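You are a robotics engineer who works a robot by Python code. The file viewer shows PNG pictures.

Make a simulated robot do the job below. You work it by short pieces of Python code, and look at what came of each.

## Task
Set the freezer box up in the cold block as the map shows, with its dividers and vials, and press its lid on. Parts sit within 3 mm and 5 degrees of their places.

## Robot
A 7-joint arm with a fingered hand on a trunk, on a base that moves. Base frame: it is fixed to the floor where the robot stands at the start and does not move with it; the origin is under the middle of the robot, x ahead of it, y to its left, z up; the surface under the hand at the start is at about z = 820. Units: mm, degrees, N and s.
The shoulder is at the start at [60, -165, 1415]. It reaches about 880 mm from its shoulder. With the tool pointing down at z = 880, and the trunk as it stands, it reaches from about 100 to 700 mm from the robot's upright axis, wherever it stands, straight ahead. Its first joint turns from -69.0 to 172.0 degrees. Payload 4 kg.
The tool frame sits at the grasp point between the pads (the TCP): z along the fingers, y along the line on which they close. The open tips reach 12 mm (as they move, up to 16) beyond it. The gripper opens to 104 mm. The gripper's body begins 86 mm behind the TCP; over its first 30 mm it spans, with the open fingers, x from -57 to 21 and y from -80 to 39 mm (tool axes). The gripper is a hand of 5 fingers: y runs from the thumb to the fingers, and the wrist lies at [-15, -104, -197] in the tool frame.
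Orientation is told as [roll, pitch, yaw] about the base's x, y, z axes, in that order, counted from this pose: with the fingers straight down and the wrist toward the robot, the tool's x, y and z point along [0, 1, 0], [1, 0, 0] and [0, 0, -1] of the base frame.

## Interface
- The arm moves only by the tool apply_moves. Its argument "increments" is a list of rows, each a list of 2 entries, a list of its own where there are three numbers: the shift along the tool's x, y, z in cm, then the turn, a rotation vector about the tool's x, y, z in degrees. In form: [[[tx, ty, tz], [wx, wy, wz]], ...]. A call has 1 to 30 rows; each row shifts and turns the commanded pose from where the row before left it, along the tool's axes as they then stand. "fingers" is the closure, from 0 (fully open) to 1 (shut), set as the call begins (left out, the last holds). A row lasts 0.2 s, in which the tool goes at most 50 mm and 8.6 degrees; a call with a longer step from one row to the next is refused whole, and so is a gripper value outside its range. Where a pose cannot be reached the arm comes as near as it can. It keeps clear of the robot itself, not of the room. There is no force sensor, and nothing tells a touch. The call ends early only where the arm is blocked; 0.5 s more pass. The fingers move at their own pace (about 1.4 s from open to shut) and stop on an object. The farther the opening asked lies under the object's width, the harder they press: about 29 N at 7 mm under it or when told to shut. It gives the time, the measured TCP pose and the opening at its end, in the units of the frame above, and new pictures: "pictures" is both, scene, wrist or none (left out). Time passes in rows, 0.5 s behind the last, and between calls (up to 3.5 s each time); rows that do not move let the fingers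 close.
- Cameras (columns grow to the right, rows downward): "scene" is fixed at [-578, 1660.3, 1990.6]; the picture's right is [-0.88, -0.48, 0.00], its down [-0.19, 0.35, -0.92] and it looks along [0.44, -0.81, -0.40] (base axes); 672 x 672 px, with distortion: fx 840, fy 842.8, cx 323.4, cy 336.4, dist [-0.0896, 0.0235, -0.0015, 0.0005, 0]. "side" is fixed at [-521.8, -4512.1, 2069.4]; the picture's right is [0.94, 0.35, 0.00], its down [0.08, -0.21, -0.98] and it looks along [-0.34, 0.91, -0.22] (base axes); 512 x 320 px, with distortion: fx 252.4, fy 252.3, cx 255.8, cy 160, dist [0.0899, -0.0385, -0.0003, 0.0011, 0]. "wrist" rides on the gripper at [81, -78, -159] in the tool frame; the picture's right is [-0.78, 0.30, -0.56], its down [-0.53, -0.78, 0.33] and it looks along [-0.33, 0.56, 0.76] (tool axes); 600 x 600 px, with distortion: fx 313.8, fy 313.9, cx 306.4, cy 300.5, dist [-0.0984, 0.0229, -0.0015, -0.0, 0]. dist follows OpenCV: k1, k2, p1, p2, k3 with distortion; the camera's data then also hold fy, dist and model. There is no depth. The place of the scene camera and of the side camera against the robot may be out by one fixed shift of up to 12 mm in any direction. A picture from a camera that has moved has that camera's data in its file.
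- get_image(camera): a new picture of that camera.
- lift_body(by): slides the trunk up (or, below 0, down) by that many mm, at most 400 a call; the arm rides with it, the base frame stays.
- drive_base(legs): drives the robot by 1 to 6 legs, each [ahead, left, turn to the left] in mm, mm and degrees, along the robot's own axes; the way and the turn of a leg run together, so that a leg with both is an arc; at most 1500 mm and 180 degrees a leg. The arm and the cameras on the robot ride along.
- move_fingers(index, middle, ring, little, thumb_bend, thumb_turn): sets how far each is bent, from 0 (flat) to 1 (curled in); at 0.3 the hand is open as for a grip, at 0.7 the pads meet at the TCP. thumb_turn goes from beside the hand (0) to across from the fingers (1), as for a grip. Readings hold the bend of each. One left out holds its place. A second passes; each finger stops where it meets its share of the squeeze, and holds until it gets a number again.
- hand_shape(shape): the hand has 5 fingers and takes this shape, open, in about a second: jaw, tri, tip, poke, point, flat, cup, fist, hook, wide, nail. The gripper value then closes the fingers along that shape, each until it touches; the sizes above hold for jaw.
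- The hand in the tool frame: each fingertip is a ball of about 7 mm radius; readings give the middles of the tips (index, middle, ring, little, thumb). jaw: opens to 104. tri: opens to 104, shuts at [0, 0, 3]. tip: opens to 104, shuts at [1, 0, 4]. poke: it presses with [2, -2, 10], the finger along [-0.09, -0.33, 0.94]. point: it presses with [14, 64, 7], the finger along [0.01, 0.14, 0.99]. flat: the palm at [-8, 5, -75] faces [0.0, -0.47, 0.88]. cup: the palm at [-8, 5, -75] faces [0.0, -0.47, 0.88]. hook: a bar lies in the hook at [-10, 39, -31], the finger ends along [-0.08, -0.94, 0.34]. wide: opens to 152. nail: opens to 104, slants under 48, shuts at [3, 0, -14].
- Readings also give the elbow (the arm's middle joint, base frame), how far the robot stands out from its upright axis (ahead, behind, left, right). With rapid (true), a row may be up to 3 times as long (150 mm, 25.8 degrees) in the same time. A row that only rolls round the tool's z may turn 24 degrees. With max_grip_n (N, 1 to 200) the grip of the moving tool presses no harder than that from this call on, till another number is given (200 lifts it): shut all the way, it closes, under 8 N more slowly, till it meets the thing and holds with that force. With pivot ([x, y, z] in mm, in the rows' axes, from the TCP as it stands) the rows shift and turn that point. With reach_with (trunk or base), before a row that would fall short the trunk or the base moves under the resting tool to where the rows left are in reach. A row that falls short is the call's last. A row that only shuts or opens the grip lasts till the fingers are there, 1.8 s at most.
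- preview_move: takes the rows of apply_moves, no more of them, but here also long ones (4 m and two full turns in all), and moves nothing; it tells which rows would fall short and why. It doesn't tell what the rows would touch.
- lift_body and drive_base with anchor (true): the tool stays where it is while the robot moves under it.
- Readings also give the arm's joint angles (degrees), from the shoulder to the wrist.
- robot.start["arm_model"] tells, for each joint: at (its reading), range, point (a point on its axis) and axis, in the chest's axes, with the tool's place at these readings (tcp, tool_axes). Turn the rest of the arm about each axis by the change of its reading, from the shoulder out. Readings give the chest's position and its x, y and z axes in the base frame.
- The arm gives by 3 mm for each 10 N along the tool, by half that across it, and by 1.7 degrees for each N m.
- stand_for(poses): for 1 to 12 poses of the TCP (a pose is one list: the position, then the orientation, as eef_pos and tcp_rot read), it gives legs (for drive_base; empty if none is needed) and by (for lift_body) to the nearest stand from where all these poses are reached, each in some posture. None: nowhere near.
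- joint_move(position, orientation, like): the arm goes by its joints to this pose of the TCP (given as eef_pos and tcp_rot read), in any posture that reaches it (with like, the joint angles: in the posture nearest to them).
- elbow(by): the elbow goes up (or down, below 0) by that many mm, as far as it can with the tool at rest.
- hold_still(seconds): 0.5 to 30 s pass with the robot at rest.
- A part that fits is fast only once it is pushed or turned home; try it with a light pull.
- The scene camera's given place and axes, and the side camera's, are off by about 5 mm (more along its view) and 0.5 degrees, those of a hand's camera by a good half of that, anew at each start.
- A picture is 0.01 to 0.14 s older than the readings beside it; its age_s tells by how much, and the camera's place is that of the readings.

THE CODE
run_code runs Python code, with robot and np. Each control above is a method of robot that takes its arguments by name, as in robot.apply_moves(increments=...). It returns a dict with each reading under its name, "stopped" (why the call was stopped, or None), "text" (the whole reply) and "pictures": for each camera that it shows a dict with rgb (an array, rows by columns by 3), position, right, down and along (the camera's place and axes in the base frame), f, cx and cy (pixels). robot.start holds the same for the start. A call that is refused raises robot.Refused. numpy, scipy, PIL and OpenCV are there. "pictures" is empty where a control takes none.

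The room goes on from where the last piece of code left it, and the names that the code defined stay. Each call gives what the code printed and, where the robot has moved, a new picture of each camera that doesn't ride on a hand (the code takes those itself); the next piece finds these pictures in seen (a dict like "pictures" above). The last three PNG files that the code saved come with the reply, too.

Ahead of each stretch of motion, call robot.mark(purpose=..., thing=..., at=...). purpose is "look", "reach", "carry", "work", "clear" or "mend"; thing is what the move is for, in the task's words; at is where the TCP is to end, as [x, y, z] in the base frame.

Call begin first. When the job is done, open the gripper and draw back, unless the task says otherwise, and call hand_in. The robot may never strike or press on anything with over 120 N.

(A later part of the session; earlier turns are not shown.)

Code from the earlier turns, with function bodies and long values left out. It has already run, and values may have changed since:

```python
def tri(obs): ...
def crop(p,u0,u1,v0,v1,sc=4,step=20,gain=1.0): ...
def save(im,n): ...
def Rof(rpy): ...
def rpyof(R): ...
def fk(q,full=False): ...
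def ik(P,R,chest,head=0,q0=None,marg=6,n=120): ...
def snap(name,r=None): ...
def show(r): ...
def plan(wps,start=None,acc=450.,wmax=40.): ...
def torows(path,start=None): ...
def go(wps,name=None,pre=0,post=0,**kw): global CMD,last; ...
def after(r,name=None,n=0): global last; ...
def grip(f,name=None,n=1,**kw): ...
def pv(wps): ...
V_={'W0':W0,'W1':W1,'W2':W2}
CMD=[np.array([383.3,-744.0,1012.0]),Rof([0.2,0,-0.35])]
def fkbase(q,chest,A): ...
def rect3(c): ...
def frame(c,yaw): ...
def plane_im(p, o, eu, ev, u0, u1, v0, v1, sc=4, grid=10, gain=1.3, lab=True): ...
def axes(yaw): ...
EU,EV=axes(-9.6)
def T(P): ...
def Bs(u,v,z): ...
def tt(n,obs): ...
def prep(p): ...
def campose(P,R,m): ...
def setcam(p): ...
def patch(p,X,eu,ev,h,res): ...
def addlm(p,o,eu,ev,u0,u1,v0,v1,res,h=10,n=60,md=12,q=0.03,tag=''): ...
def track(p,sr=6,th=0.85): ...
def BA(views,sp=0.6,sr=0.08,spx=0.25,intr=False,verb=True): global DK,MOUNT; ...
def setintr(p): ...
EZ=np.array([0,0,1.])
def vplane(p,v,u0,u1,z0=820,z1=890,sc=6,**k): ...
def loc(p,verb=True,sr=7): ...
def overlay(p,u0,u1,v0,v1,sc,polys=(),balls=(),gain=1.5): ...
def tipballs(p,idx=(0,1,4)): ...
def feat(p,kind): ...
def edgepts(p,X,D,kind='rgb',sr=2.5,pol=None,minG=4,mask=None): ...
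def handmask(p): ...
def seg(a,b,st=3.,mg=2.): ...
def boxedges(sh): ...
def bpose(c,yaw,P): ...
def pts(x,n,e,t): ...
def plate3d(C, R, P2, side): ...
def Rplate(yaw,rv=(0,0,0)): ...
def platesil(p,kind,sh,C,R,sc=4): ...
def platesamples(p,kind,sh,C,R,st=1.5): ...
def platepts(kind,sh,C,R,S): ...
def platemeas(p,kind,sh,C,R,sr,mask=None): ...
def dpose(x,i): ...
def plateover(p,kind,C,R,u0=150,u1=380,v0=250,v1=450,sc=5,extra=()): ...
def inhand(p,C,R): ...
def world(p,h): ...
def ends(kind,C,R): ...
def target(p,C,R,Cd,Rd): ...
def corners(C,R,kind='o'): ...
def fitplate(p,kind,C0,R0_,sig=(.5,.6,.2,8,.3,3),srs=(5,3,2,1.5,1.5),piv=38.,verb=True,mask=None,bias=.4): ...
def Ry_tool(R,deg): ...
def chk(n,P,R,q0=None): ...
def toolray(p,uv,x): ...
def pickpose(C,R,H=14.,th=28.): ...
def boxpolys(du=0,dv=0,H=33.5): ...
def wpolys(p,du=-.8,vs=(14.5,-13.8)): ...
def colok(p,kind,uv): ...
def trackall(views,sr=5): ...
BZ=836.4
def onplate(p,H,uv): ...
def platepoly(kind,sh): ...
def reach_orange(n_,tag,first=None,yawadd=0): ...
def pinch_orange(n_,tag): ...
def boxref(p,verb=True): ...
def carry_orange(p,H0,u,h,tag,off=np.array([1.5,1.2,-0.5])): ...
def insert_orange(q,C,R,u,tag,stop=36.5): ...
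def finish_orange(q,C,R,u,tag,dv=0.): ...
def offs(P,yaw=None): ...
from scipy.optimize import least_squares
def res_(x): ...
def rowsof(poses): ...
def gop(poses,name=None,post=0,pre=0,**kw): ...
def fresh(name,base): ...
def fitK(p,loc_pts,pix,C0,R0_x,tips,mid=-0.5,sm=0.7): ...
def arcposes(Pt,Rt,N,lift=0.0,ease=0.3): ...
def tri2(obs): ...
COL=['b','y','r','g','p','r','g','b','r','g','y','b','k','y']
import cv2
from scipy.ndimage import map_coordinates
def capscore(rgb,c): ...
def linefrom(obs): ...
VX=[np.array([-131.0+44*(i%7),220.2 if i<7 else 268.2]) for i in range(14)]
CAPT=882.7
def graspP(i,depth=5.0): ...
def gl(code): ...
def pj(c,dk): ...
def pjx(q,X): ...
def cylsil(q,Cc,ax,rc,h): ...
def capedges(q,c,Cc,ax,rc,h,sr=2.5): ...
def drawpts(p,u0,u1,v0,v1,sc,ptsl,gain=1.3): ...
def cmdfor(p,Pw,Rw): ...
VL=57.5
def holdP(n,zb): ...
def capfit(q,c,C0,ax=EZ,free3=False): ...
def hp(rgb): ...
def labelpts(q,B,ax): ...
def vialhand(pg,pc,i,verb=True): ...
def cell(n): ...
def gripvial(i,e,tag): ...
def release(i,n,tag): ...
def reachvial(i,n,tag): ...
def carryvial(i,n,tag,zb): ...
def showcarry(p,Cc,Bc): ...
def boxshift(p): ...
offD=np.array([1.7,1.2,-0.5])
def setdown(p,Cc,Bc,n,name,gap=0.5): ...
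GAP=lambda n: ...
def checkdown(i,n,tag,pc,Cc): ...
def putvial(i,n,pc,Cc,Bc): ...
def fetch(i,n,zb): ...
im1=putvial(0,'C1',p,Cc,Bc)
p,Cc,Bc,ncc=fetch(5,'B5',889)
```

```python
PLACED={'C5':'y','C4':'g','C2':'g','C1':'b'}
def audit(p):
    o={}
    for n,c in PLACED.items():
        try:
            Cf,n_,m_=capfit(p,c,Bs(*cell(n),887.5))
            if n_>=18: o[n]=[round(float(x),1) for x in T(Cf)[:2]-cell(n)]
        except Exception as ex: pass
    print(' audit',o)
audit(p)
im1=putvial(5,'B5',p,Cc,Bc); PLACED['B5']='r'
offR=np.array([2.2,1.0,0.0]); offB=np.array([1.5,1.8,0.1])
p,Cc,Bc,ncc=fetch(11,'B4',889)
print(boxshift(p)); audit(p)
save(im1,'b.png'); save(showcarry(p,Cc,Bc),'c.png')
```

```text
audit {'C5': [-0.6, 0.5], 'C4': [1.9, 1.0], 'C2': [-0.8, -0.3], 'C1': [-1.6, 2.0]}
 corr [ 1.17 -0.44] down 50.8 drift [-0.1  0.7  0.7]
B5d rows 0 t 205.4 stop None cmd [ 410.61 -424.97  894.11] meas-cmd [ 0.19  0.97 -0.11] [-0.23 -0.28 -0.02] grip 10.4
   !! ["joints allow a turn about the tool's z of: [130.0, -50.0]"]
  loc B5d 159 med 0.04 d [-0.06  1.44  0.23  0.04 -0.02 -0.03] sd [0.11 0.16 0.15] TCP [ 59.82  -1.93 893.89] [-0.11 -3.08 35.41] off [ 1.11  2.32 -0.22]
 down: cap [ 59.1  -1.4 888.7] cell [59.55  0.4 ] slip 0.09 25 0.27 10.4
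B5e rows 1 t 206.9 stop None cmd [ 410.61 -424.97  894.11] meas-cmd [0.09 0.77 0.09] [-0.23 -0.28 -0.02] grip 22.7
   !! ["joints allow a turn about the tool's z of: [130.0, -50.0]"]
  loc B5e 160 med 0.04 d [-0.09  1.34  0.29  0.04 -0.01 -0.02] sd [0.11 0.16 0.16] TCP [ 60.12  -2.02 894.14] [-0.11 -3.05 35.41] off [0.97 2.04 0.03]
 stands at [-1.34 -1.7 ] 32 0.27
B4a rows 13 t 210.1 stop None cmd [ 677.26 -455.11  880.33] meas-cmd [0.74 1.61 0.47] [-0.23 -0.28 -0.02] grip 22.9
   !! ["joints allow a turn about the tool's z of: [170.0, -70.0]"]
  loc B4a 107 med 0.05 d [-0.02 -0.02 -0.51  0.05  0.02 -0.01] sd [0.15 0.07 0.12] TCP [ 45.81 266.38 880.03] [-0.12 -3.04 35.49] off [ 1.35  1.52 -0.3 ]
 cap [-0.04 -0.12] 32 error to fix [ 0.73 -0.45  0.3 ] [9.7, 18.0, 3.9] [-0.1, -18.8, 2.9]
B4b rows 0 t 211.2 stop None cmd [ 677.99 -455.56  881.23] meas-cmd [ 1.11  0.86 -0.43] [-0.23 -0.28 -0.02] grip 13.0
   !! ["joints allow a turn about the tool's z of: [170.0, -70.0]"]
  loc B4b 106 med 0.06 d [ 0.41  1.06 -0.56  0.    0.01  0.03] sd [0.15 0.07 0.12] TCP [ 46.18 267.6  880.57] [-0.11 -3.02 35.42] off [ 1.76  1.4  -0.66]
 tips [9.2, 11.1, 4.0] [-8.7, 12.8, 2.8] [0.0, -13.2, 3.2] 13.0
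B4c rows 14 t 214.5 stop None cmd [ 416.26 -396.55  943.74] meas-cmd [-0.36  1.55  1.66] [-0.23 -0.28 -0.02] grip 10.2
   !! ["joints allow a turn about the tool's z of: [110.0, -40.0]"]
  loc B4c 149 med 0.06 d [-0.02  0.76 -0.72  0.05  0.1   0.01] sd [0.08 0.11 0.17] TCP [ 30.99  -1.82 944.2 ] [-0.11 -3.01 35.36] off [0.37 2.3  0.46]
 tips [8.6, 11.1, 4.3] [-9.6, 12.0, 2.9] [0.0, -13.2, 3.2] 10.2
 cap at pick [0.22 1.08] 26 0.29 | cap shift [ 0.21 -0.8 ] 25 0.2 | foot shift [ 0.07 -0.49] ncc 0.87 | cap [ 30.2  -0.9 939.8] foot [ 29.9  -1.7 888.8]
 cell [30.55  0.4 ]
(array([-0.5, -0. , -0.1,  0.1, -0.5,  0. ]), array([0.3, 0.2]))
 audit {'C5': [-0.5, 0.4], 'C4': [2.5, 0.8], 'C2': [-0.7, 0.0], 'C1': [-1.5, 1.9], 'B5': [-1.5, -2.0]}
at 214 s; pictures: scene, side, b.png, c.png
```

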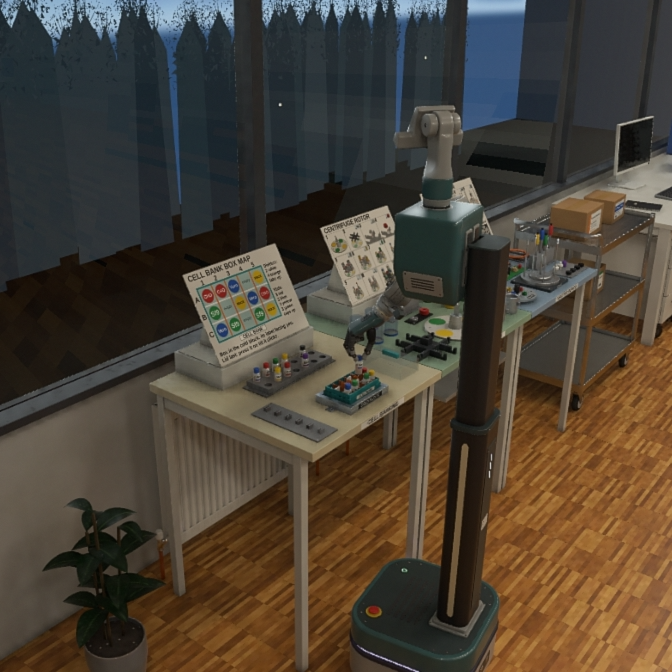

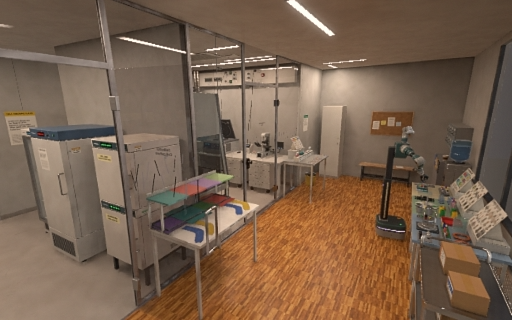

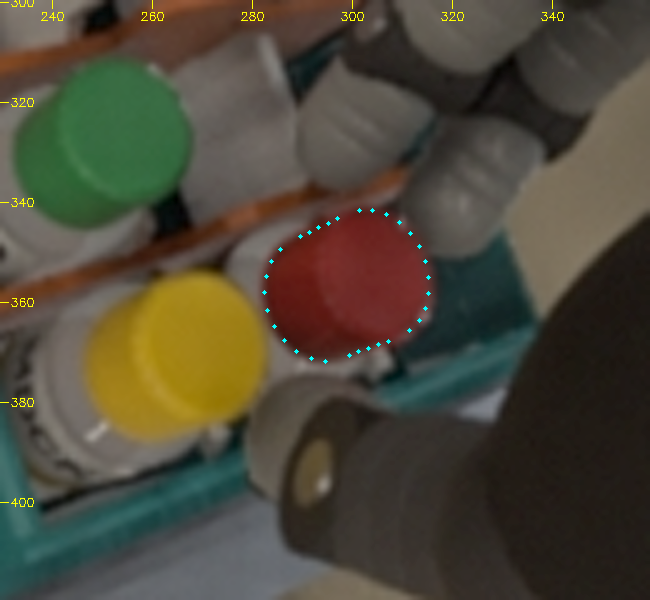

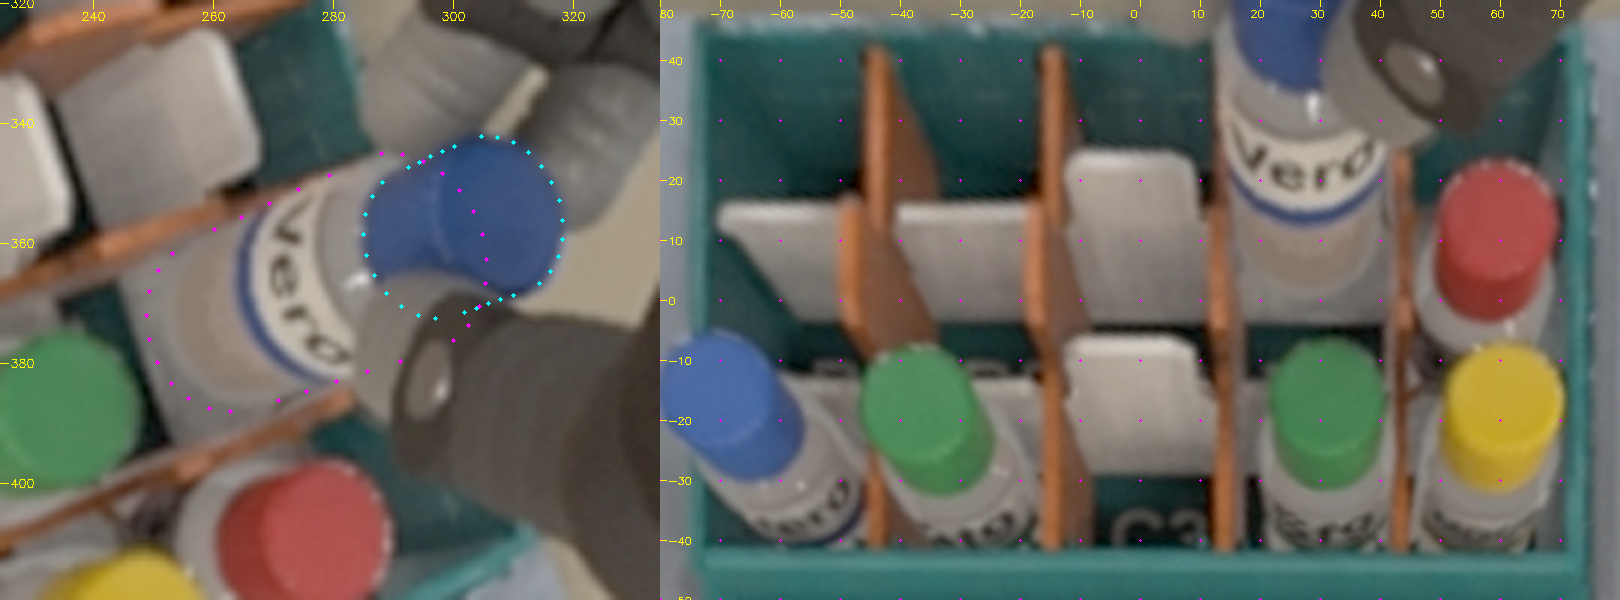

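```python
BU,BV=1.4,0.6
AIM=np.array([0.3,-0.3])
def setdown(p,Cc,Bc,n,name,gap=0.5):
    mid=0.35*T(Bc)+0.65*T(Cc)
    d=cell(n)+AIM-mid[:2]; dv=d[0]*EU+d[1]*EV
    h=T(Bc)[2]-(BZ+gap)
    drift=0.4*((p['P']-p['cmd'])-offD)
    P0=CMD[0].copy(); R_=CMD[1].copy()
    print(' corr',np.round(d,2),'down',round(h,1),'drift',np.round(drift,1))
    s=np.array([0.07,0.22,0.46,0.72,0.92,1.0]) if h<47 else np.array([0.05,0.16,0.36,0.58,0.79,0.94,1.0])
    gop([(P0+dv-EZ*h*a+drift*min(1,0.4+a),R_) for a in s],name)
offD=np.array([1.25,1.5,-0.3])
def checkdown(i,n,tag,pc,Cc):
    p=V_[tag+'d']; loc(p)
    Cp=p['P']+p['R']@(pc['R'].T@(Cc-pc['P']))
    Cf,n_,m_=capfit(p,COL[i],Cp); dd=np.linalg.norm(Cf-Cp)
    print(' down: cap',np.round(T(Cf)[:2]-cell(n),1),round(T(Cf)[2],1),'slip',round(dd,2),n_,round(m_,2),last['grip_width'])
    return (dd<2.0 and m_<0.6 and abs(T(Cf)[2]-887.4-GAP(n))<2.2),Cp
def putvial(i,n,pc,Cc,Bc):
    setdown(pc,Cc,Bc,n,n+'d',gap=GAP(n))
    ok,Cp=checkdown(i,n,n,pc,Cc); assert ok
    d=cell(n)+AIM-T(Cp)[:2]
    if np.linalg.norm(d)>1.5:
        dz=min(0,887.5+GAP(n)-0.5-T(Cp)[2]); print(' centring',np.round(d,1),round(dz,1))
        gop([(CMD[0]+0.85*(d[0]*EU+d[1]*EV)+dz*EZ,CMD[1].copy())],None)
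    p=release(i,n,n); PLACED[n]=COL[i]
    Cf,n_,m_=capfit(p,COL[i],Bs(*cell(n),887.5)); print(' stands at',np.round(T(Cf)[:2]-cell(n),2),n_,round(m_,2))
    return drawpts(p,230,360,300,420,5,[(cylsil(p,Cf,EZ,8.15,12.9)[0],(0,255,255))])
im1=putvial(11,'B4',p,Cc,Bc)
offR=np.array([2.0,1.0,-0.4]); offB=np.array([1.0,2.0,0.0])
p,Cc,Bc,ncc=fetch(1,'B3',889)
print(boxshift(p)); audit(p)
save(im1,'b.png'); save(showcarry(p,Cc,Bc),'c.png')
```

```text
corr [0.6  1.52] down 50.6 drift [-0.4  0.3  0.3]
B4d rows 0 t 216.2 stop None cmd [ 417.31 -397.07  893.41] meas-cmd [0.59 2.27 1.39] [-0.01 -0.25  0.09] grip 9.5
   !! ["joints allow a turn about the tool's z of: [120.0, -290.0]"]
  loc B4d 152 med 0.04 d [ 0.03  0.72 -0.21 -0.06 -0.09 -0.08] sd [0.09 0.13 0.17] TCP [ 31.25   0.16 894.29] [-0.11 -3.1  35.38] off [1.23 2.24 0.88]
 down: cap [0.3 0.6] 889.9 slip 0.3 24 0.21 9.5
B4e rows 1 t 217.7 stop None cmd [ 417.31 -397.07  893.41] meas-cmd [ 0.29  1.67 -1.81] [-0.15 -0.23  0.09] grip 24.2
   !! ["joints allow a turn about the tool's z of: [120.0, -290.0]"]
  loc B4e 153 med 0.04 d [ 0.61  0.36 -0.01  0.02 -0.05 -0.11] sd [0.07 0.11 0.15] TCP [ 31.92   0.27 892.85] [-0.13 -3.06 35.37] off [ 1.23  1.56 -0.56]
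 stands at [1.76 1.14] 28 0.26
B3a rows 12 t 220.8 stop None cmd [ 652.15 -316.95  880.73] meas-cmd [ 1.25  1.65 -0.53] [-0.15 -0.23  0.09] grip 24.1
   !! ["joints allow a turn about the tool's z of: [170.0, -110.0]"]
  loc B3a 46 med 0.06 d [ 0.33  0.04 -0.32  0.05  0.02 -0.05] sd [0.2  0.18 0.19] TCP [-86.44 219.37 881.07] [-0.08 -3.05 35.46] off [2.17 1.6  0.34]
 cap [-0.14  0.15] 32 error to fix [-0.   -0.48 -0.74] [8.5, 18.4, 4.2] [0.1, -19.3, 3.5]
B3b rows 1 t 222.1 stop None cmd [ 652.15 -316.95  880.73] meas-cmd [ 1.25  1.65 -0.53] [-0.15 -0.23  0.09] grip 10.8
   !! ["joints allow a turn about the tool's z of: [170.0, -110.0]"]
  loc B3b 46 med 0.06 d [ 0.37 -0.1  -0.36  0.04  0.02 -0.06] sd [0.2  0.18 0.19] TCP [-86.29 219.4  881.04] [-0.09 -3.04 35.45] off [2.17 1.45 0.32]
 tips [9.3, 11.9, 4.6] [-8.4, 12.3, 3.5] [-0.3, -14.4, 3.1] 10.8
B3c rows 13 t 225.2 stop None cmd [ 421.82 -368.04  943.84] meas-cmd [-0.22  1.84  0.26] [-0.15 -0.23  0.09] grip 10.4
   !! ["joints allow a turn about the tool's z of: [110.0, -40.0]"]
  loc B3c 134 med 0.06 d [ 0.55 -0.08  0.09  0.02  0.05 -0.06] sd [0.07 0.09 0.18] TCP [  2.66  -0.77 944.14] [-0.08 -3.02 35.43] off [0.57 1.55 0.3 ]
 tips [9.3, 11.9, 4.6] [-8.7, 12.1, 3.7] [0.9, -14.0, 2.8] 10.4
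 cap at pick [-0.09 -0.17] 26 0.14 | cap shift [ 0.19 -0.06] 25 0.2 | foot shift [-0.67 -0.09] ncc 0.82 | cap [  2.1  -0.2 939.3] foot [  1.3  -0.1 888.3]
 cell [1.4 0.6]
(array([0.1, 0.3, 0.3, 0. , 0.5, 0.5]), array([0.4, 0.4]))
 audit {'C5': [-0.2, 0.5], 'C4': [3.1, 0.8], 'C2': [0.1, -0.1], 'C1': [-0.9, 1.9], 'B5': [-0.8, -1.8], 'B4': [2.6, 1.2]}
at 225 s; pictures: scene, side, b.png, c.png
```

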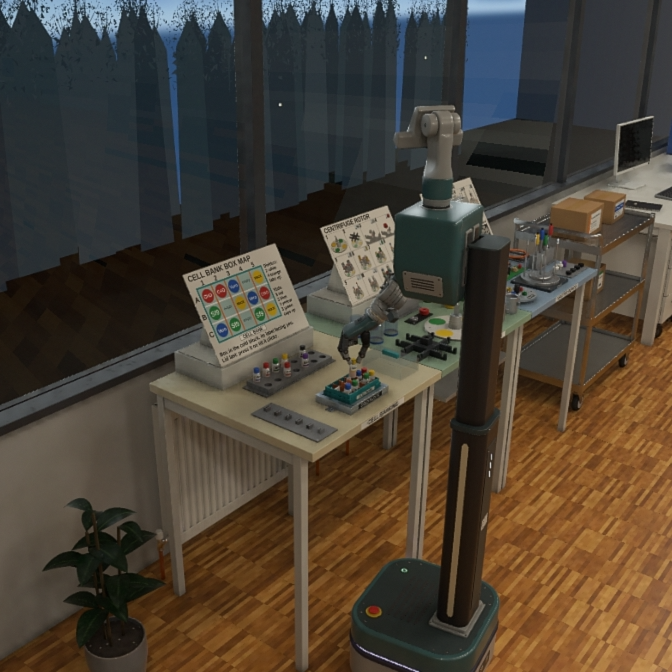

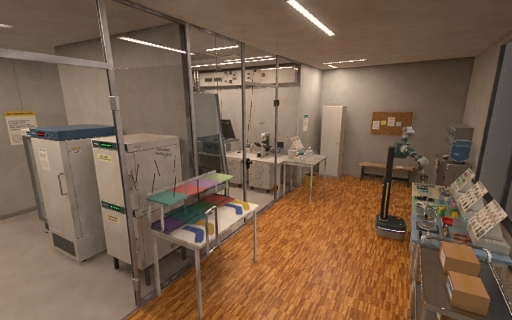

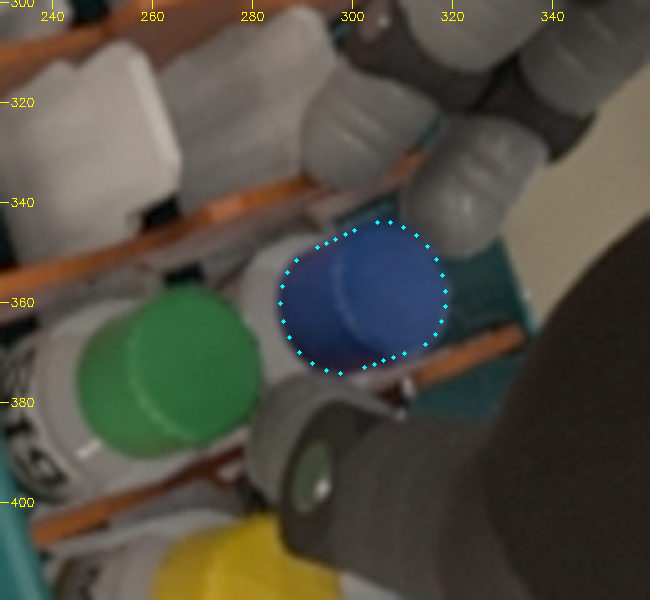

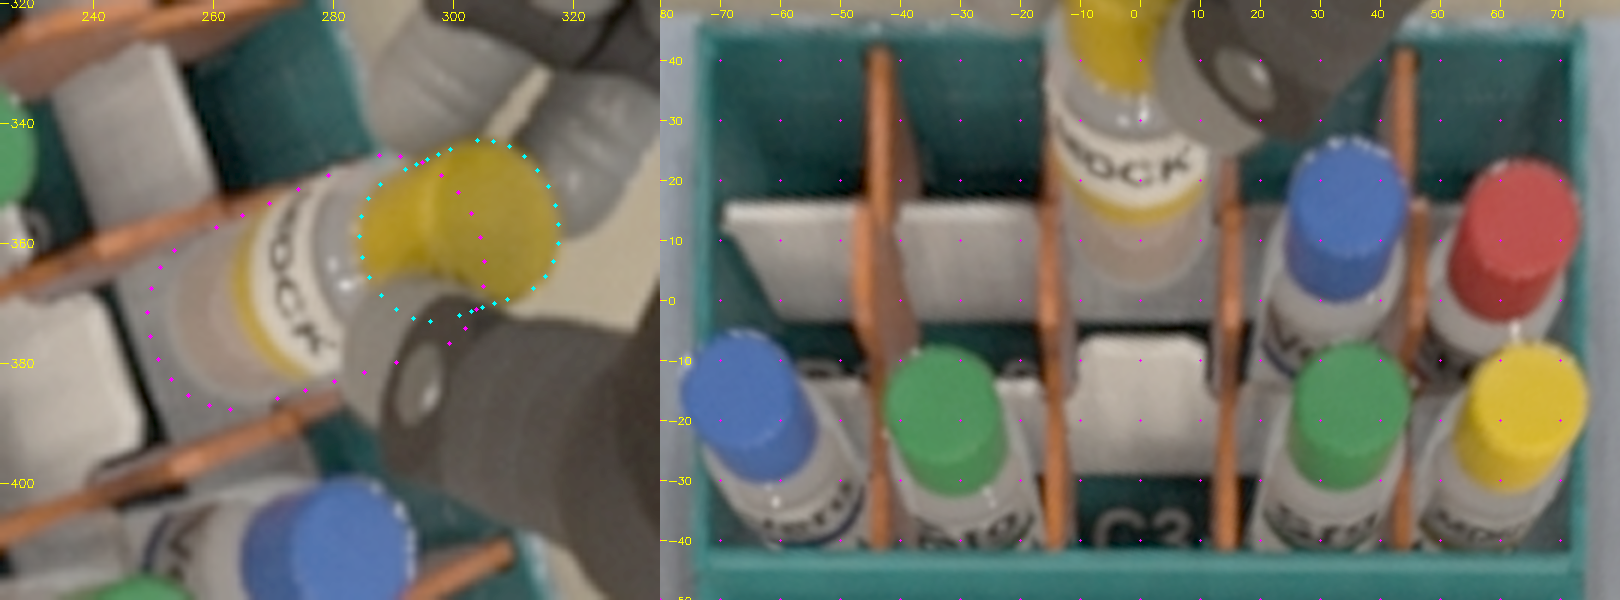

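```python
BU,BV=1.55,0.8
GAP=lambda n: 0.5 if (n[0]=='B' or n=='A3') else 0.0
AIM=np.array([0.0,-0.1])
def fetch(i,n,zb):
    p,e=reachvial(i,n,n); assert np.linalg.norm(e)<3.5
    if GAP(n)>0: e=e+0.6*EZ
    p=gripvial(i,e,n); assert 8<last['grip_width']<16
    return carryvial(i,n,n,zb)
im1=putvial(1,'B3',p,Cc,Bc)
offR=np.array([2.0,1.2,-0.3]); offB=np.array([0.9,1.5,-0.2])
p,Cc,Bc,ncc=fetch(9,'B1',889)
print(boxshift(p)); audit(p)
save(im1,'b.png'); save(showcarry(p,Cc,Bc),'c.png')
```

```text
corr [-0.24  0.86] down 51.4 drift [-0.3  0.   0.2]
B3d rows 0 t 226.8 stop None cmd [ 422.44 -367.93  892.68] meas-cmd [-0.44  2.23  2.22] [-0.25 -0.42  0.08] grip 10.5
   !! ["joints allow a turn about the tool's z of: [120.0, -290.0]"]
  loc B3d 148 med 0.06 d [-0.03  0.24 -0.95  0.04  0.03 -0.06] sd [0.07 0.09 0.15] TCP [  1.91  -1.34 893.6 ] [-0.11 -3.08 35.42] off [-0.48  2.27  0.92]
 down: cap [-0.2 -1.7] 888.8 slip 0.13 25 0.24 10.5
B3e rows 1 t 228.4 stop None cmd [ 422.44 -367.93  892.68] meas-cmd [-0.04  2.03 -0.68] [-0.2  -0.14  0.09] grip 24.1
   !! ["joints allow a turn about the tool's z of: [120.0, -290.0]"]
  loc B3e 151 med 0.06 d [ 0.34  0.53  0.36  0.06 -0.02 -0.04] sd [0.07 0.08 0.14] TCP [  2.16  -0.75 892.2 ] [-0.12 -3.03 35.4 ] off [ 0.06  1.93 -0.48]
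 stands at [-2.21  1.13] 32 0.35
B1a rows 13 t 231.6 stop None cmd [ 692.14 -368.54  880.63] meas-cmd [3.06 2.34 1.07] [-0.2  -0.14  0.09] grip 22.7
   !! ["joints allow a turn about the tool's z of: [150.0, -70.0]"]
  loc B1a 69 med 0.07 d [-1.09 -0.11 -0.05  0.03 -0.01 -0.06] sd [0.16 0.1  0.14] TCP [-42.84 267.15 881.1 ] [-0.1  -3.04 35.47] off [2.02 2.23 0.47]
 cap [-0.2   0.04] 31 error to fix [ 0.05 -0.84 -0.77] [8.3, 19.1, 4.3] [-0.5, -20.2, 2.9]
B1b rows 0 t 233.2 stop None cmd [ 692.19 -369.38  880.46] meas-cmd [3.01 2.98 1.24] [-0.2  -0.14  0.09] grip 13.4
   !! ["joints allow a turn about the tool's z of: [150.0, -70.0]"]
  loc B1b 69 med 0.07 d [-1.1  -0.16 -0.01  0.04 -0.02 -0.07] sd [0.16 0.1  0.14] TCP [-42.62 267.23 881.19] [-0.1  -3.05 35.43] off [2.01 2.84 0.74]
 tips [8.3, 12.1, 2.7] [-9.4, 12.1, 4.1] [0.4, -14.1, 2.7] 13.4
B1c rows 14 t 237.0 stop None cmd [ 431.77 -310.54  944.04] meas-cmd [-0.07  1.14 -0.94] [-0.2  -0.14  0.09] grip 11.9
   !! ["joints allow a turn about the tool's z of: [80.0, -50.0]"]
  loc B1c 80 med 0.05 d [ 0.27  0.27 -0.12  0.02  0.06 -0.03] sd [0.1  0.12 0.27] TCP [-55.49  -0.08 943.23] [-0.07 -3.02 35.44] off [ 1.01  1.26 -0.81]
 tips [9.0, 12.1, 3.0] [-7.1, 11.9, 3.6] [-1.4, -13.8, 3.1] 11.9
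 cap at pick [0.16 0.25] 25 0.12 | cap shift [ 0.16 -0.22] 25 0.17 | foot shift [ 0.59 -1.05] ncc 0.8 | cap [-55.5   0.9 938.2] foot [-55.3  -0.2 887.2]
 cell [-56.45   0.8 ]
(array([ 0.2,  0.1,  0.3, -0.2, -0. ,  0. ]), array([0.3]))
 audit {'C5': [0.1, 0.0], 'C4': [3.1, 0.4], 'C2': [0.3, -0.4], 'C1': [-1.2, 1.7], 'B5': [-1.1, -2.3], 'B4': [2.6, 1.1], 'B3': [-2.1, 1.0]}
at 237 s; pictures: scene, side, b.png, c.png
```

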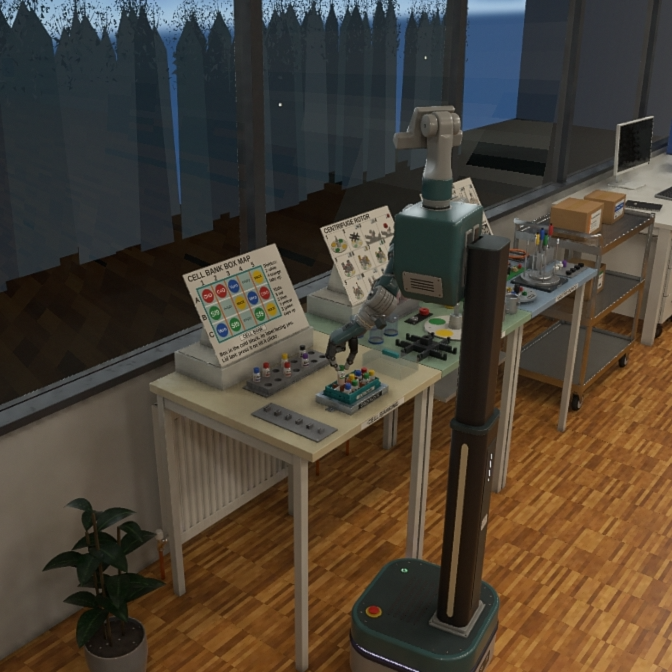

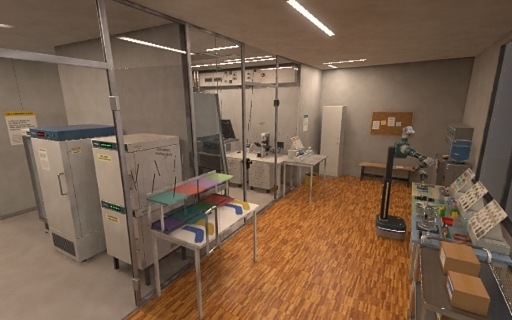

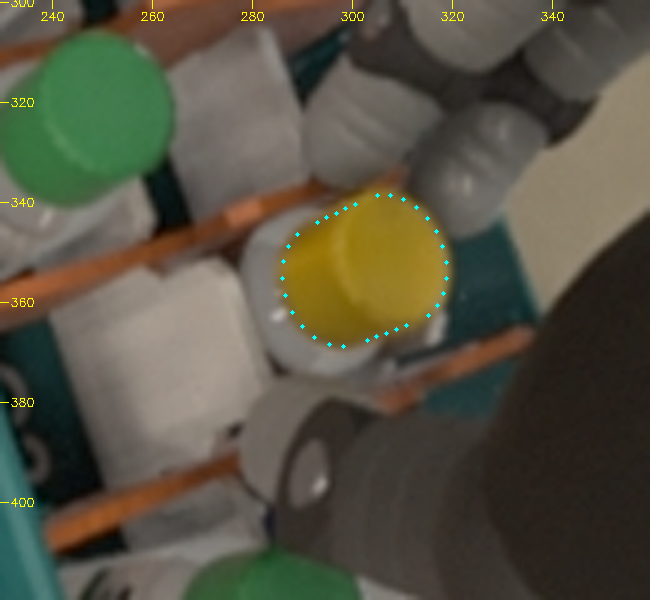

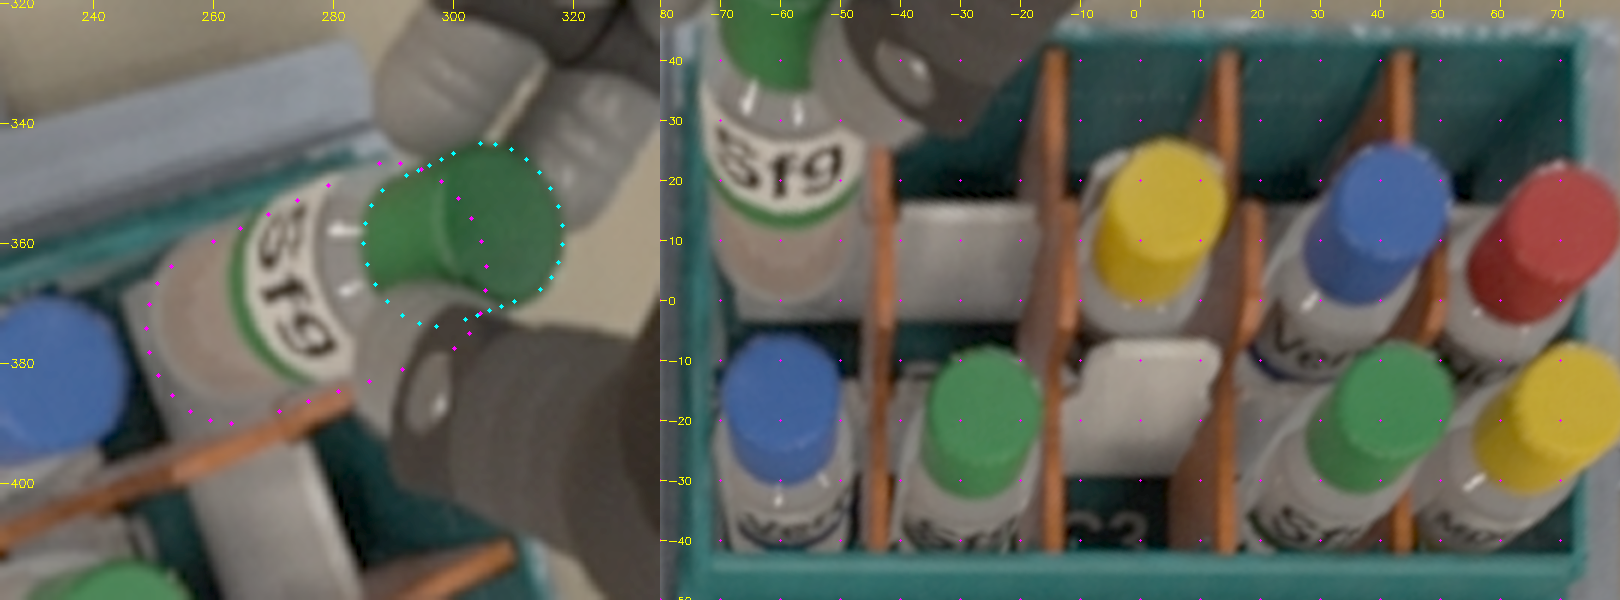

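```python
order=['C5','C4','C2','C1','B5','B4','B3','B1','A5','A3','A2','A1']
def audit3(extra=(),names=None,only=False):
    res={}
    for n,c in PLACED.items():
        if names and n not in names: continue
        k0=order.index(n)
        vs=([] if only else [n+'e']+[m+s for m in order[k0+1:] for s in 'cde' if m+s in V_])+list(extra)
        x=np.r_[cell(n),888.0]
        for sr in (3.5,2,1.5):
            E={k:capedges(V_[k],c,Bs(*x),EZ,8.15,12.9,sr) for k in vs}
            E={k:e for k,e in E.items() if e and len(e)>=20}
            def f(x):
                o=[[ (x[2]-888)/10 ]]
                for k,e in E.items():
                    uv,nn,_=cylsil(V_[k],Bs(*x),EZ,8.15,12.9); j=[a for a,b in e]; m=np.array([b for a,b in e])
                    o.append(((m-uv[j])*nn[j]).sum(1))
                return np.concatenate(o)
            s=least_squares(f,x,loss='soft_l1',f_scale=0.3); x=s.x
        d=x[:2]-cell(n); res[n]=x
        print(n,c,np.round(d,2),'r',round(float(np.linalg.norm(d)),2),'z',round(x[2],2),len(E),round(float(np.median(np.abs(s.fun))),2))
    return res
A3_=audit3()
for k in ('C4c','C2c','C1c','B5c','B4c','B3c','B1c','B5e','B4e','B3e'):
    us,vs=boxshift(V_[k]); print(k,np.round(np.median(us),2) if len(us) else None,np.round(np.median(vs),2) if len(vs) else None)
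```

```text
C5 y [-0.52 -0.4 ] r 0.66 z 888.19 18 0.35
C4 g [ 2.41 -0.33] r 2.43 z 888.5 17 0.35
C2 g [-0.07 -1.17] r 1.17 z 888.6 12 0.34
C1 b [-1.13  1.34] r 1.75 z 887.85 11 0.27
B5 r [-1.45 -2.84] r 3.19 z 888.45 6 0.37
B4 b [ 1.92 -0.03] r 1.92 z 889.01 3 0.28
B3 y [-2.32  0.17] r 2.32 z 888.84 2 0.23
C4c 0.0 -0.3
C2c 0.0 -0.4
C1c 0.0 -0.75
B5c -0.2 -0.1
B4c -0.05 -0.15
B3c 0.1 0.2
B1c 0.05 0.3
B5e 0.2 -0.05
B4e -0.15 -0.1
B3e -0.3 -0.1
at 237 s; pictures: none, as the robot has not moved
```

```python
def jointfit(c,x0,vs,free=True,rc=8.15,hc=12.9):
    x=np.r_[x0,rc,hc]
    for sr in (3,2,1.5):
        E={k:capedges(V_[k],c,Bs(*x[:3]),EZ,x[3],x[4],sr) for k in vs}
        E={k:e for k,e in E.items() if e and len(e)>=24}
        def f(x):
            o=[[(x[3]-rc)*(0.01 if free else 100),(x[4]-hc)*(0.01 if free else 100)]]
            for k,e in E.items():
                uv,nn,_=cylsil(V_[k],Bs(*x[:3]),EZ,x[3],x[4]); j=[a for a,b in e]; m=np.array([b for a,b in e])
                o.append(((m-uv[j])*nn[j]).sum(1))
            return np.concatenate(o)
        s=least_squares(f,x,loss='soft_l1',f_scale=0.3); x=s.x
    sd=np.sqrt(np.diag(np.linalg.inv(s.jac.T@s.jac)))*0.3
    return x,len(E),float(np.median(np.abs(s.fun))),sd
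rk=['V0','C4a','C2a','B5a','B4a','B3a','B1a','C1a']
for i in (2,4,8,10,7):
    x,ne,md,sd=jointfit(COL[i],np.r_[VX[i],876.2],rk); print(i,COL[i],np.round(x[:2]-VX[i],2),np.round(x[2:],2),ne,round(md,2),np.round(sd,2))
for n,c in PLACED.items():
    k0=order.index(n); vs=[n+'e']+[m+s for m in order[k0+1:] for s in 'cde' if m+s in V_]
    x,ne,md,sd=jointfit(c,A3_[n],vs); print(n,c,np.round(x[:2]-cell(n),2),np.round(x[2:],2),ne,round(md,2),np.round(sd,2))
```

```text
2 r [-0.15  0.22] [876.04   8.49  12.85] 7 0.16 [0.03 0.03 0.05 0.02 0.1 ]
4 p [-0.17  0.  ] [876.11   8.44  12.78] 6 0.17 [0.02 0.03 0.05 0.02 0.11]
8 r [-0.1   0.25] [876.08   8.33  12.98] 7 0.14 [0.06 0.06 0.07 0.03 0.09]
10 y [-0.07 -0.01] [876.1    8.27  12.98] 7 0.17 [0.03 0.05 0.05 0.03 0.1 ]
7 b [0.02 0.31] [876.25   8.3   12.96] 7 0.16 [0.08 0.07 0.08 0.03 0.09]
C5 y [-0.43 -0.12] [887.78   8.4   12.85] 18 0.22 [0.02 0.04 0.06 0.02 0.08]
C4 g [ 2.43 -0.09] [888.1    8.3   13.11] 17 0.27 [0.02 0.04 0.07 0.02 0.1 ]
C2 g [-0.17 -0.9 ] [888.14   8.34  13.01] 12 0.26 [0.03 0.05 0.09 0.03 0.12]
C1 b [-1.25  1.56] [887.52   8.33  12.97] 11 0.21 [0.04 0.05 0.08 0.02 0.1 ]
B5 r [-1.36 -2.44] [887.93   8.46  12.51] 6 0.21 [0.04 0.09 0.13 0.03 0.14]
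B4 b [2.03 0.37] [888.42   8.43  12.55] 3 0.24 [0.06 0.16 0.25 0.05 0.26]
B3 y [-2.28  0.45] [888.47   8.39  12.55] 2 0.16 [0.05 0.19 0.27 0.05 0.25]
at 237 s; pictures: none, as the robot has not moved
```

```python
BU,BV=1.55,0.7
def capfit(q,c,C0,ax=EZ,free3=False):
    x=np.zeros(2)
    for sr in (2.5,1.5):
        e=capedges(q,c,C0+x[0]*EU+x[1]*EV,ax,8.35,12.9,sr)
        j=[a for a,b in e]; m=np.array([b for a,b in e])
        def f(x):
            uv,n,_=cylsil(q,C0+x[0]*EU+x[1]*EV,ax,8.35,12.9); return ((m-uv[j])*n[j]).sum(1)
        s=least_squares(f,x,loss='cauchy',f_scale=0.35); x=s.x
    return C0+x[0]*EU+x[1]*EV,len(j),float(np.median(np.abs(s.fun)))
GAP=lambda n: 0.1 if (n[0]=='B' or n=='A3') else -0.2
def setdown(p,Cc,Bc,n,name,gap=0.5):
    mid=0.35*T(Bc)+0.65*T(Cc)
    d=cell(n)+AIM-mid[:2]; dv=d[0]*EU+d[1]*EV
    h=T(Bc)[2]-(BZ+gap)
    drift=0.4*((p['P']-p['cmd'])-offD)
    P0=CMD[0].copy(); R_=CMD[1].copy()
    print(' corr',np.round(d,2),'down',round(h,1),'drift',np.round(drift,1))
    s=np.array([0.07,0.22,0.46,0.72,0.92,1.0]) if h<47 else np.array([0.05,0.16,0.36,0.58,0.79,0.94,1.0])
    gop([(P0+dv-EZ*h*a+drift*min(1,0.4+a),R_) for a in s],name,max_grip_n=2.5)
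offD=np.array([0.9,1.6,0.0])
def putvial(i,n,pc,Cc,Bc):
    setdown(pc,Cc,Bc,n,n+'d',gap=GAP(n))
    ok,Cp=checkdown(i,n,n,pc,Cc); assert ok
    p=release(i,n,n); PLACED[n]=COL[i]
    Cf,n_,m_=capfit(p,COL[i],Bs(*cell(n),887.9)); print(' stands at',np.round(T(Cf)[:2]-cell(n),2),n_,round(m_,2))
    return drawpts(p,230,360,300,420,5,[(cylsil(p,Cf,EZ,8.35,12.9)[0],(0,255,255))])
def audit(p):
    o={}
    for n,c in PLACED.items():
        try:
            Cf,n_,m_=capfit(p,c,Bs(*cell(n),887.9))
            if n_>=18: o[n]=[round(float(x),1) for x in T(Cf)[:2]-cell(n)]
        except Exception as ex: pass
    print(' audit',o)
Cc,Bc,ncc=vialhand(V_['B1b'],p,9)
im1=putvial(9,'B1',p,Cc,Bc)
offR=np.array([1.9,1.4,-0.1]); offB=np.array([1.1,2.0,0.2])
p,Cc,Bc,ncc=fetch(10,'A5',881)
print(boxshift(p)); audit(p)
save(im1,'b.png'); save(showcarry(p,Cc,Bc),'c.png')
```

```text
cap at pick [0.34 0.25] 25 0.11 | cap shift [ 0.14 -0.34] 25 0.09 | foot shift [ 0.64 -0.95] ncc 0.8 | cap [-55.4   0.8 938.2] foot [-55.2  -0.1 887.2]
 corr [-1.12  0.12] down 50.7 drift [ 0.  -0.1 -0.3]
B1d rows 0 t 238.8 stop None cmd [ 432.12 -309.59  892.98] meas-cmd [ 0.88 -0.31 -0.58] [-0.2  -0.14  0.09] grip 12.7
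   !! ["joints allow a turn about the tool's z of: [110.0, -310.0]"]
  loc B1d 120 med 0.05 d [-0.61  0.86  0.94  0.01 -0.01  0.03] sd [0.09 0.09 0.22] TCP [-55.81  -0.28 893.09] [-0.09 -3.05 35.48] off [0.51 0.66 0.11]
 down: cap [ 0.9 -0.5] 888.1 slip 0.47 25 0.22 12.7
B1e rows 1 t 240.4 stop None cmd [ 432.12 -309.59  892.98] meas-cmd [ 1.08 -0.51 -0.38] [-0.2  -0.14  0.09] grip 22.8
   !! ["joints allow a turn about the tool's z of: [110.0, -310.0]"]
  loc B1e 122 med 0.06 d [-0.74  0.89  0.85  0.   -0.04  0.01] sd [0.1  0.09 0.23] TCP [-55.61  -0.21 893.21] [-0.12 -3.08 35.44] off [0.55 0.46 0.23]
 stands at [ 2.28 -0.62] 24 0.26
A5a rows 13 t 243.4 stop None cmd [ 684.9  -412.13  880.43] meas-cmd [1.   1.53 0.97] [-0.2  -0.14  0.09] grip 22.8
   !! ["joints allow a turn about the tool's z of: [160.0, -70.0]"]
  loc A5a 93 med 0.05 d [-0.29  0.31  0.12  0.04 -0.02 -0.04] sd [0.16 0.08 0.13] TCP [  2.25 267.04 881.42] [-0.05 -3.01 35.42] off [1.62 1.37 0.99]
 cap [-0.08 -0.07] 32 error to fix [ 0.22  0.13 -1.09] [8.5, 18.0, 4.0] [0.2, -19.1, 3.5]
A5b rows 0 t 244.5 stop None cmd [ 685.12 -412.    879.33] meas-cmd [1.78 1.2  0.97] [-0.2  -0.14  0.09] grip 13.1
   !! ["joints allow a turn about the tool's z of: [160.0, -70.0]"]
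  loc A5b 92 med 0.06 d [ 0.17  0.22 -0.12  0.02 -0.02 -0.05] sd [0.16 0.08 0.13] TCP [  1.98 267.66 880.62] [-0.1  -3.01 35.41] off [2.06 1.4  1.29]
 tips [9.5, 13.1, 4.4] [-9.5, 13.0, 2.9] [0.1, -13.1, 2.4] 13.1
A5c rows 14 t 247.7 stop None cmd [ 440.72 -430.23  935.64] meas-cmd [-0.22  0.73 -0.24] [-0.2  -0.14  0.09] grip 11.7
   !! ["joints allow a turn about the tool's z of: [130.0, -30.0]"]
  loc A5c 161 med 0.05 d [ 0.62  0.53  0.27  0.04 -0.03 -0.07] sd [0.1  0.16 0.16] TCP [ 61.44  28.4  936.27] [-0.1  -3.03 35.43] off [0.63 0.92 0.63]
 tips [9.2, 11.3, 4.6] [-8.7, 11.6, 3.8] [-1.5, -12.9, 2.1] 11.7
 cap at pick [-0.65  0.98] 25 0.1 | cap shift [ 0.5 -0.6] 25 0.21 | foot shift [ 3.07 -1.16] ncc 0.8 | cap [ 60.3  29.3 931.9] foot [ 63.5  27.8 880.8]
 cell [59.55 29.7 ]
(array([ 0.1, -0. ,  0.3, -0.4, -0.1, -0.1, -0.2]), array([0.6]))
 audit {'C5': [-0.3, 0.5], 'C4': [2.3, 0.6], 'C2': [-0.4, -0.3], 'C1': [-1.2, 1.8], 'B5': [-1.4, -2.0], 'B4': [1.9, 1.1], 'B3': [-2.3, 1.4], 'B1': [2.2, -0.1]}
at 248 s; pictures: scene, side, b.png, c.png
```

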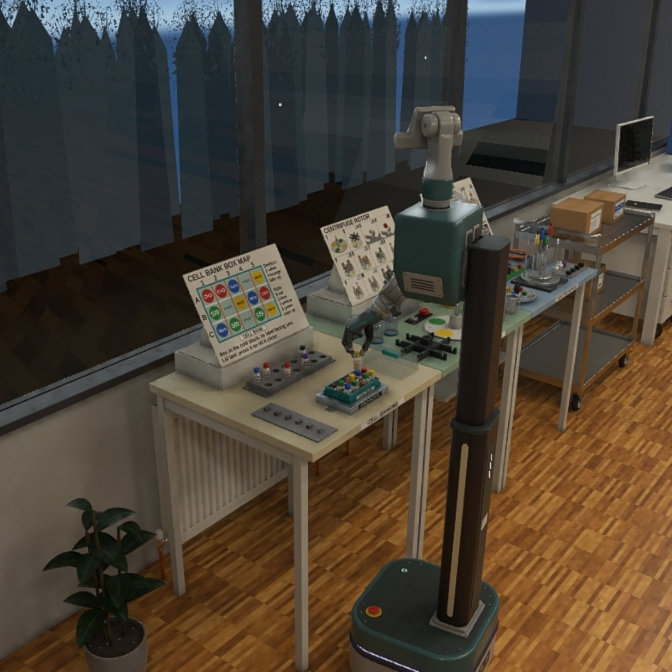

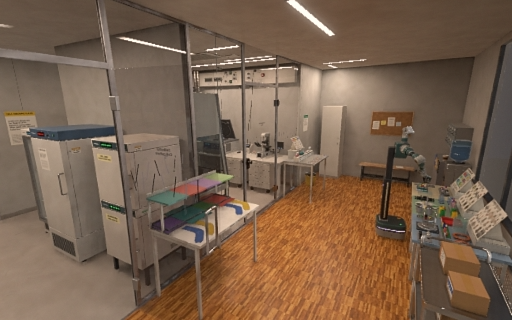

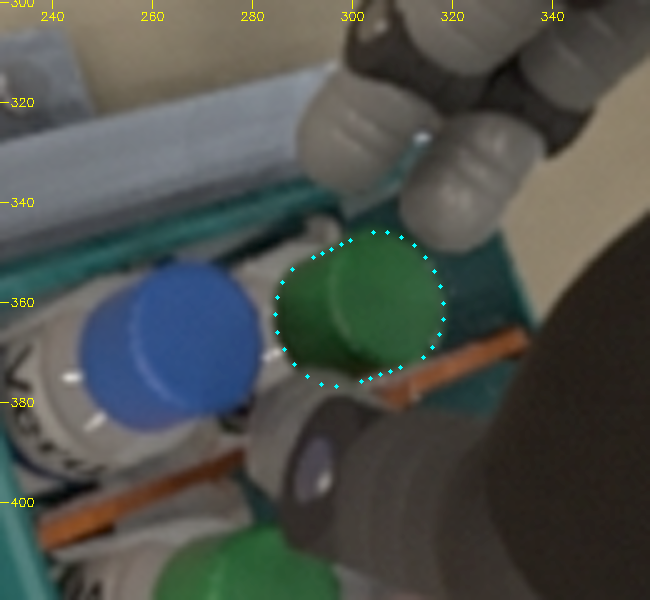

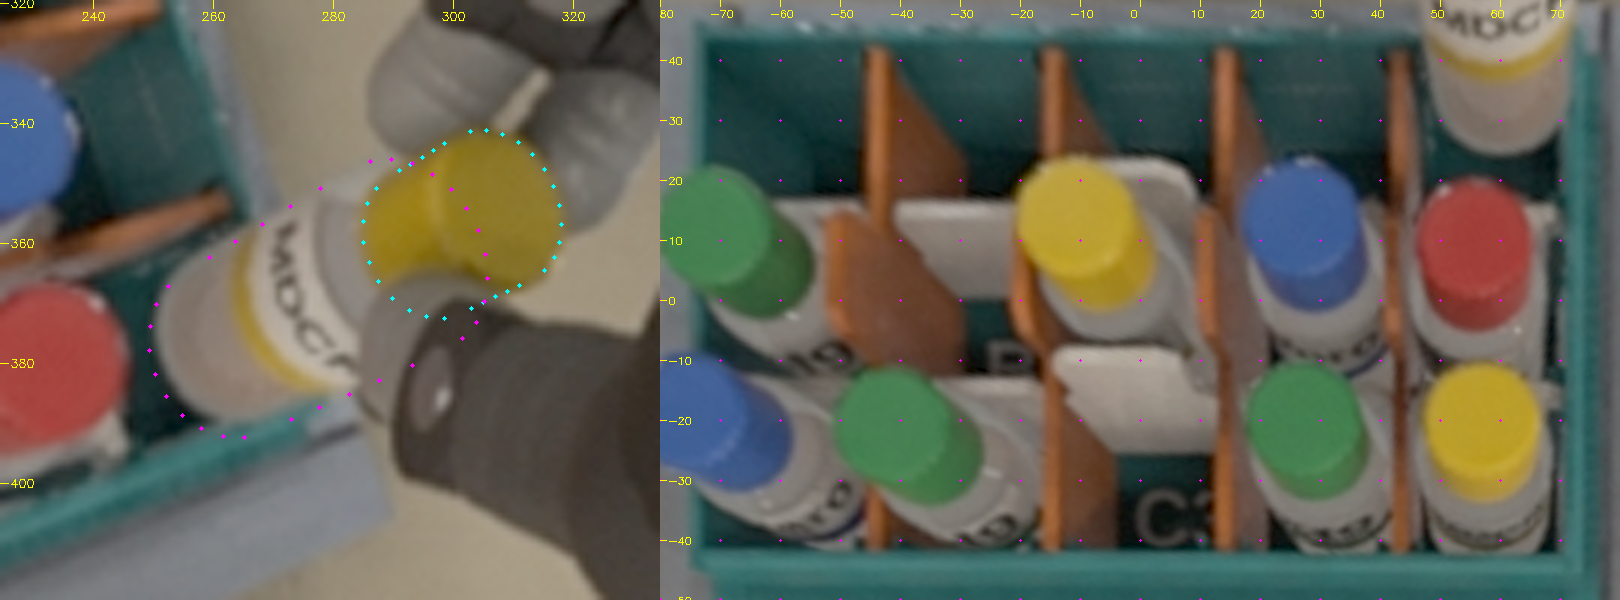

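```python
from scipy.optimize import minimize
def vialhand(pg,pc,i,verb=True):
    c=COL[i]
    Cg,n1,m1=capfit(pg,c,Bs(*VX[i],876.2)); Bg=Bs(*VX[i],CAPT-VL); ax=(Cg-Bg)/np.linalg.norm(Cg-Bg)
    toh=lambda q,X:(X-q['P'])@q['R']; tow=lambda q,X:q['P']+X@q['R'].T
    Cc,n2,m2=capfit(pc,c,tow(pc,toh(pg,Cg)))
    o=np.array(pg['position']); w=o-Bg; e1=w-ax*(w@ax); e1/=np.linalg.norm(e1); e2=np.cross(ax,e1)
    a,z=np.meshgrid(np.radians(np.linspace(-78,78,40)),np.linspace(17.5,40,31)); a=a.ravel(); z=z.ravel()
    mk=lambda a,z: Bg+11.1*(np.outer(np.cos(a),e1)+np.outer(np.sin(a),e2))+np.outer(z,ax)
    uv=pjx(pg,mk(a,z))
    th=pjx(pg,tow(pg,np.array([[0.5,-13.3,3.2],[0.5,-17,-5]])))
    ok=np.min(np.linalg.norm(uv[:,None]-th[None],axis=2),1)>14.5
    a=a[ok]; z=z[ok]; uv=uv[ok]
    def ch(rgb):
        S=capscore(rgb,c)/(rgb.astype(np.float32).mean(2)+20)
        return hp(rgb), cv2.GaussianBlur(S,(0,0),0.7)-cv2.GaussianBlur(S,(0,0),3)
    nz=lambda A:(A-A.mean())/A.std()
    A=[nz(map_coordinates(h,[uv[:,1],uv[:,0]],order=1)) for h in ch(pg['rgb'])]
    H2=ch(pc['rgb']); hrel=z/(VL-6.45); dC=Cc-tow(pc,toh(pg,Cg))
    def sc(d):
        dB=d[0]*EU+d[1]*EV
        u2=pjx(pc,tow(pc,toh(pg,mk(a+d[2]/11.1,z)))+np.outer(hrel,dC)+np.outer(1-hrel,dB))
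        return float(np.mean([(A[k]*nz(map_coordinates(H2[k],[u2[:,1],u2[:,0]],order=1))).mean() for k in range(2)]))
    st=[(x,y,s) for x in (-4,-2,0,2,4) for y in (-4,-2,0,2,4) for s in (-1.5,0,1.5)]
    st=sorted(st,key=lambda d:-sc(d))[:3]
    s=min([minimize(lambda d:-sc(d),d0,method='Nelder-Mead',options=dict(xatol=0.02,fatol=1e-4,initial_simplex=np.vstack([np.zeros(3),0.6*np.eye(3)])+d0)) for d0 in st],key=lambda s:s.fun)
    Bc=tow(pc,toh(pg,Bg))+s.x[0]*EU+s.x[1]*EV
    if verb: print(' foot shift',np.round(s.x,2),'ncc',round(-s.fun,2),'| cap',np.round(T(Cc),1),'foot-cap',np.round((T(Bc)-T(Cc))[:2],1))
    return Cc,Bc,-s.fun
for n,i in (('C4',6),('C2',3),('C1',0),('B5',5),('B4',11),('B3',1),('B1',9),('A5',10)):
    print(n,end=''); Cc,Bc,ncc=vialhand(V_[n+'b'],V_[n+'c'],i)
ax=(Cc-Bc)/np.linalg.norm(Cc-Bc)
save(drawpts(p,235,325,335,400,12,[(cylsil(p,Cc,ax,8.35,12.9)[0],(0,255,255)),(cylsil(p,Bc+ax*20,ax,11.0,40)[0],(255,0,255))],gain=1.8),'c.png')
```

```text
C4 foot shift [-0.65 -0.57 -0.08] ncc 0.96 | cap [ 29.  -30.4 931.6] foot-cap [-1.  -0.2]
C2 foot shift [ 0.37 -1.19 -0.36] ncc 0.92 | cap [-26.8 -28.3 928.1] foot-cap [ 0.5 -0.9]
C1 foot shift [ 1.28 -0.75  0.35] ncc 0.93 | cap [-54.1 -30.3 929.3] foot-cap [ 1.1 -0.7]
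B5 foot shift [0.12 1.19 0.56] ncc 0.87 | cap [ 58.5  -0.6 940. ] foot-cap [-0.7  2.2]
B4 foot shift [-0.25 -0.49  0.53] ncc 0.91 | cap [ 30.4  -1.  939.8] foot-cap [-0.9 -0.7]
B3 foot shift [-0.38  0.09 -0.19] ncc 0.86 | cap [  2.2  -0.4 939.3] foot-cap [-0.6  0.4]
B1 foot shift [-0.87 -0.64  0.86] ncc 0.92 | cap [-55.4   0.8 938.2] foot-cap [-1.4 -0.6]
A5 foot shift [ 2.35 -1.04  0.47] ncc 0.86 | cap [ 60.3  29.3 931.9] foot-cap [ 2.5 -1.4]
at 248 s; pictures: c.png
```

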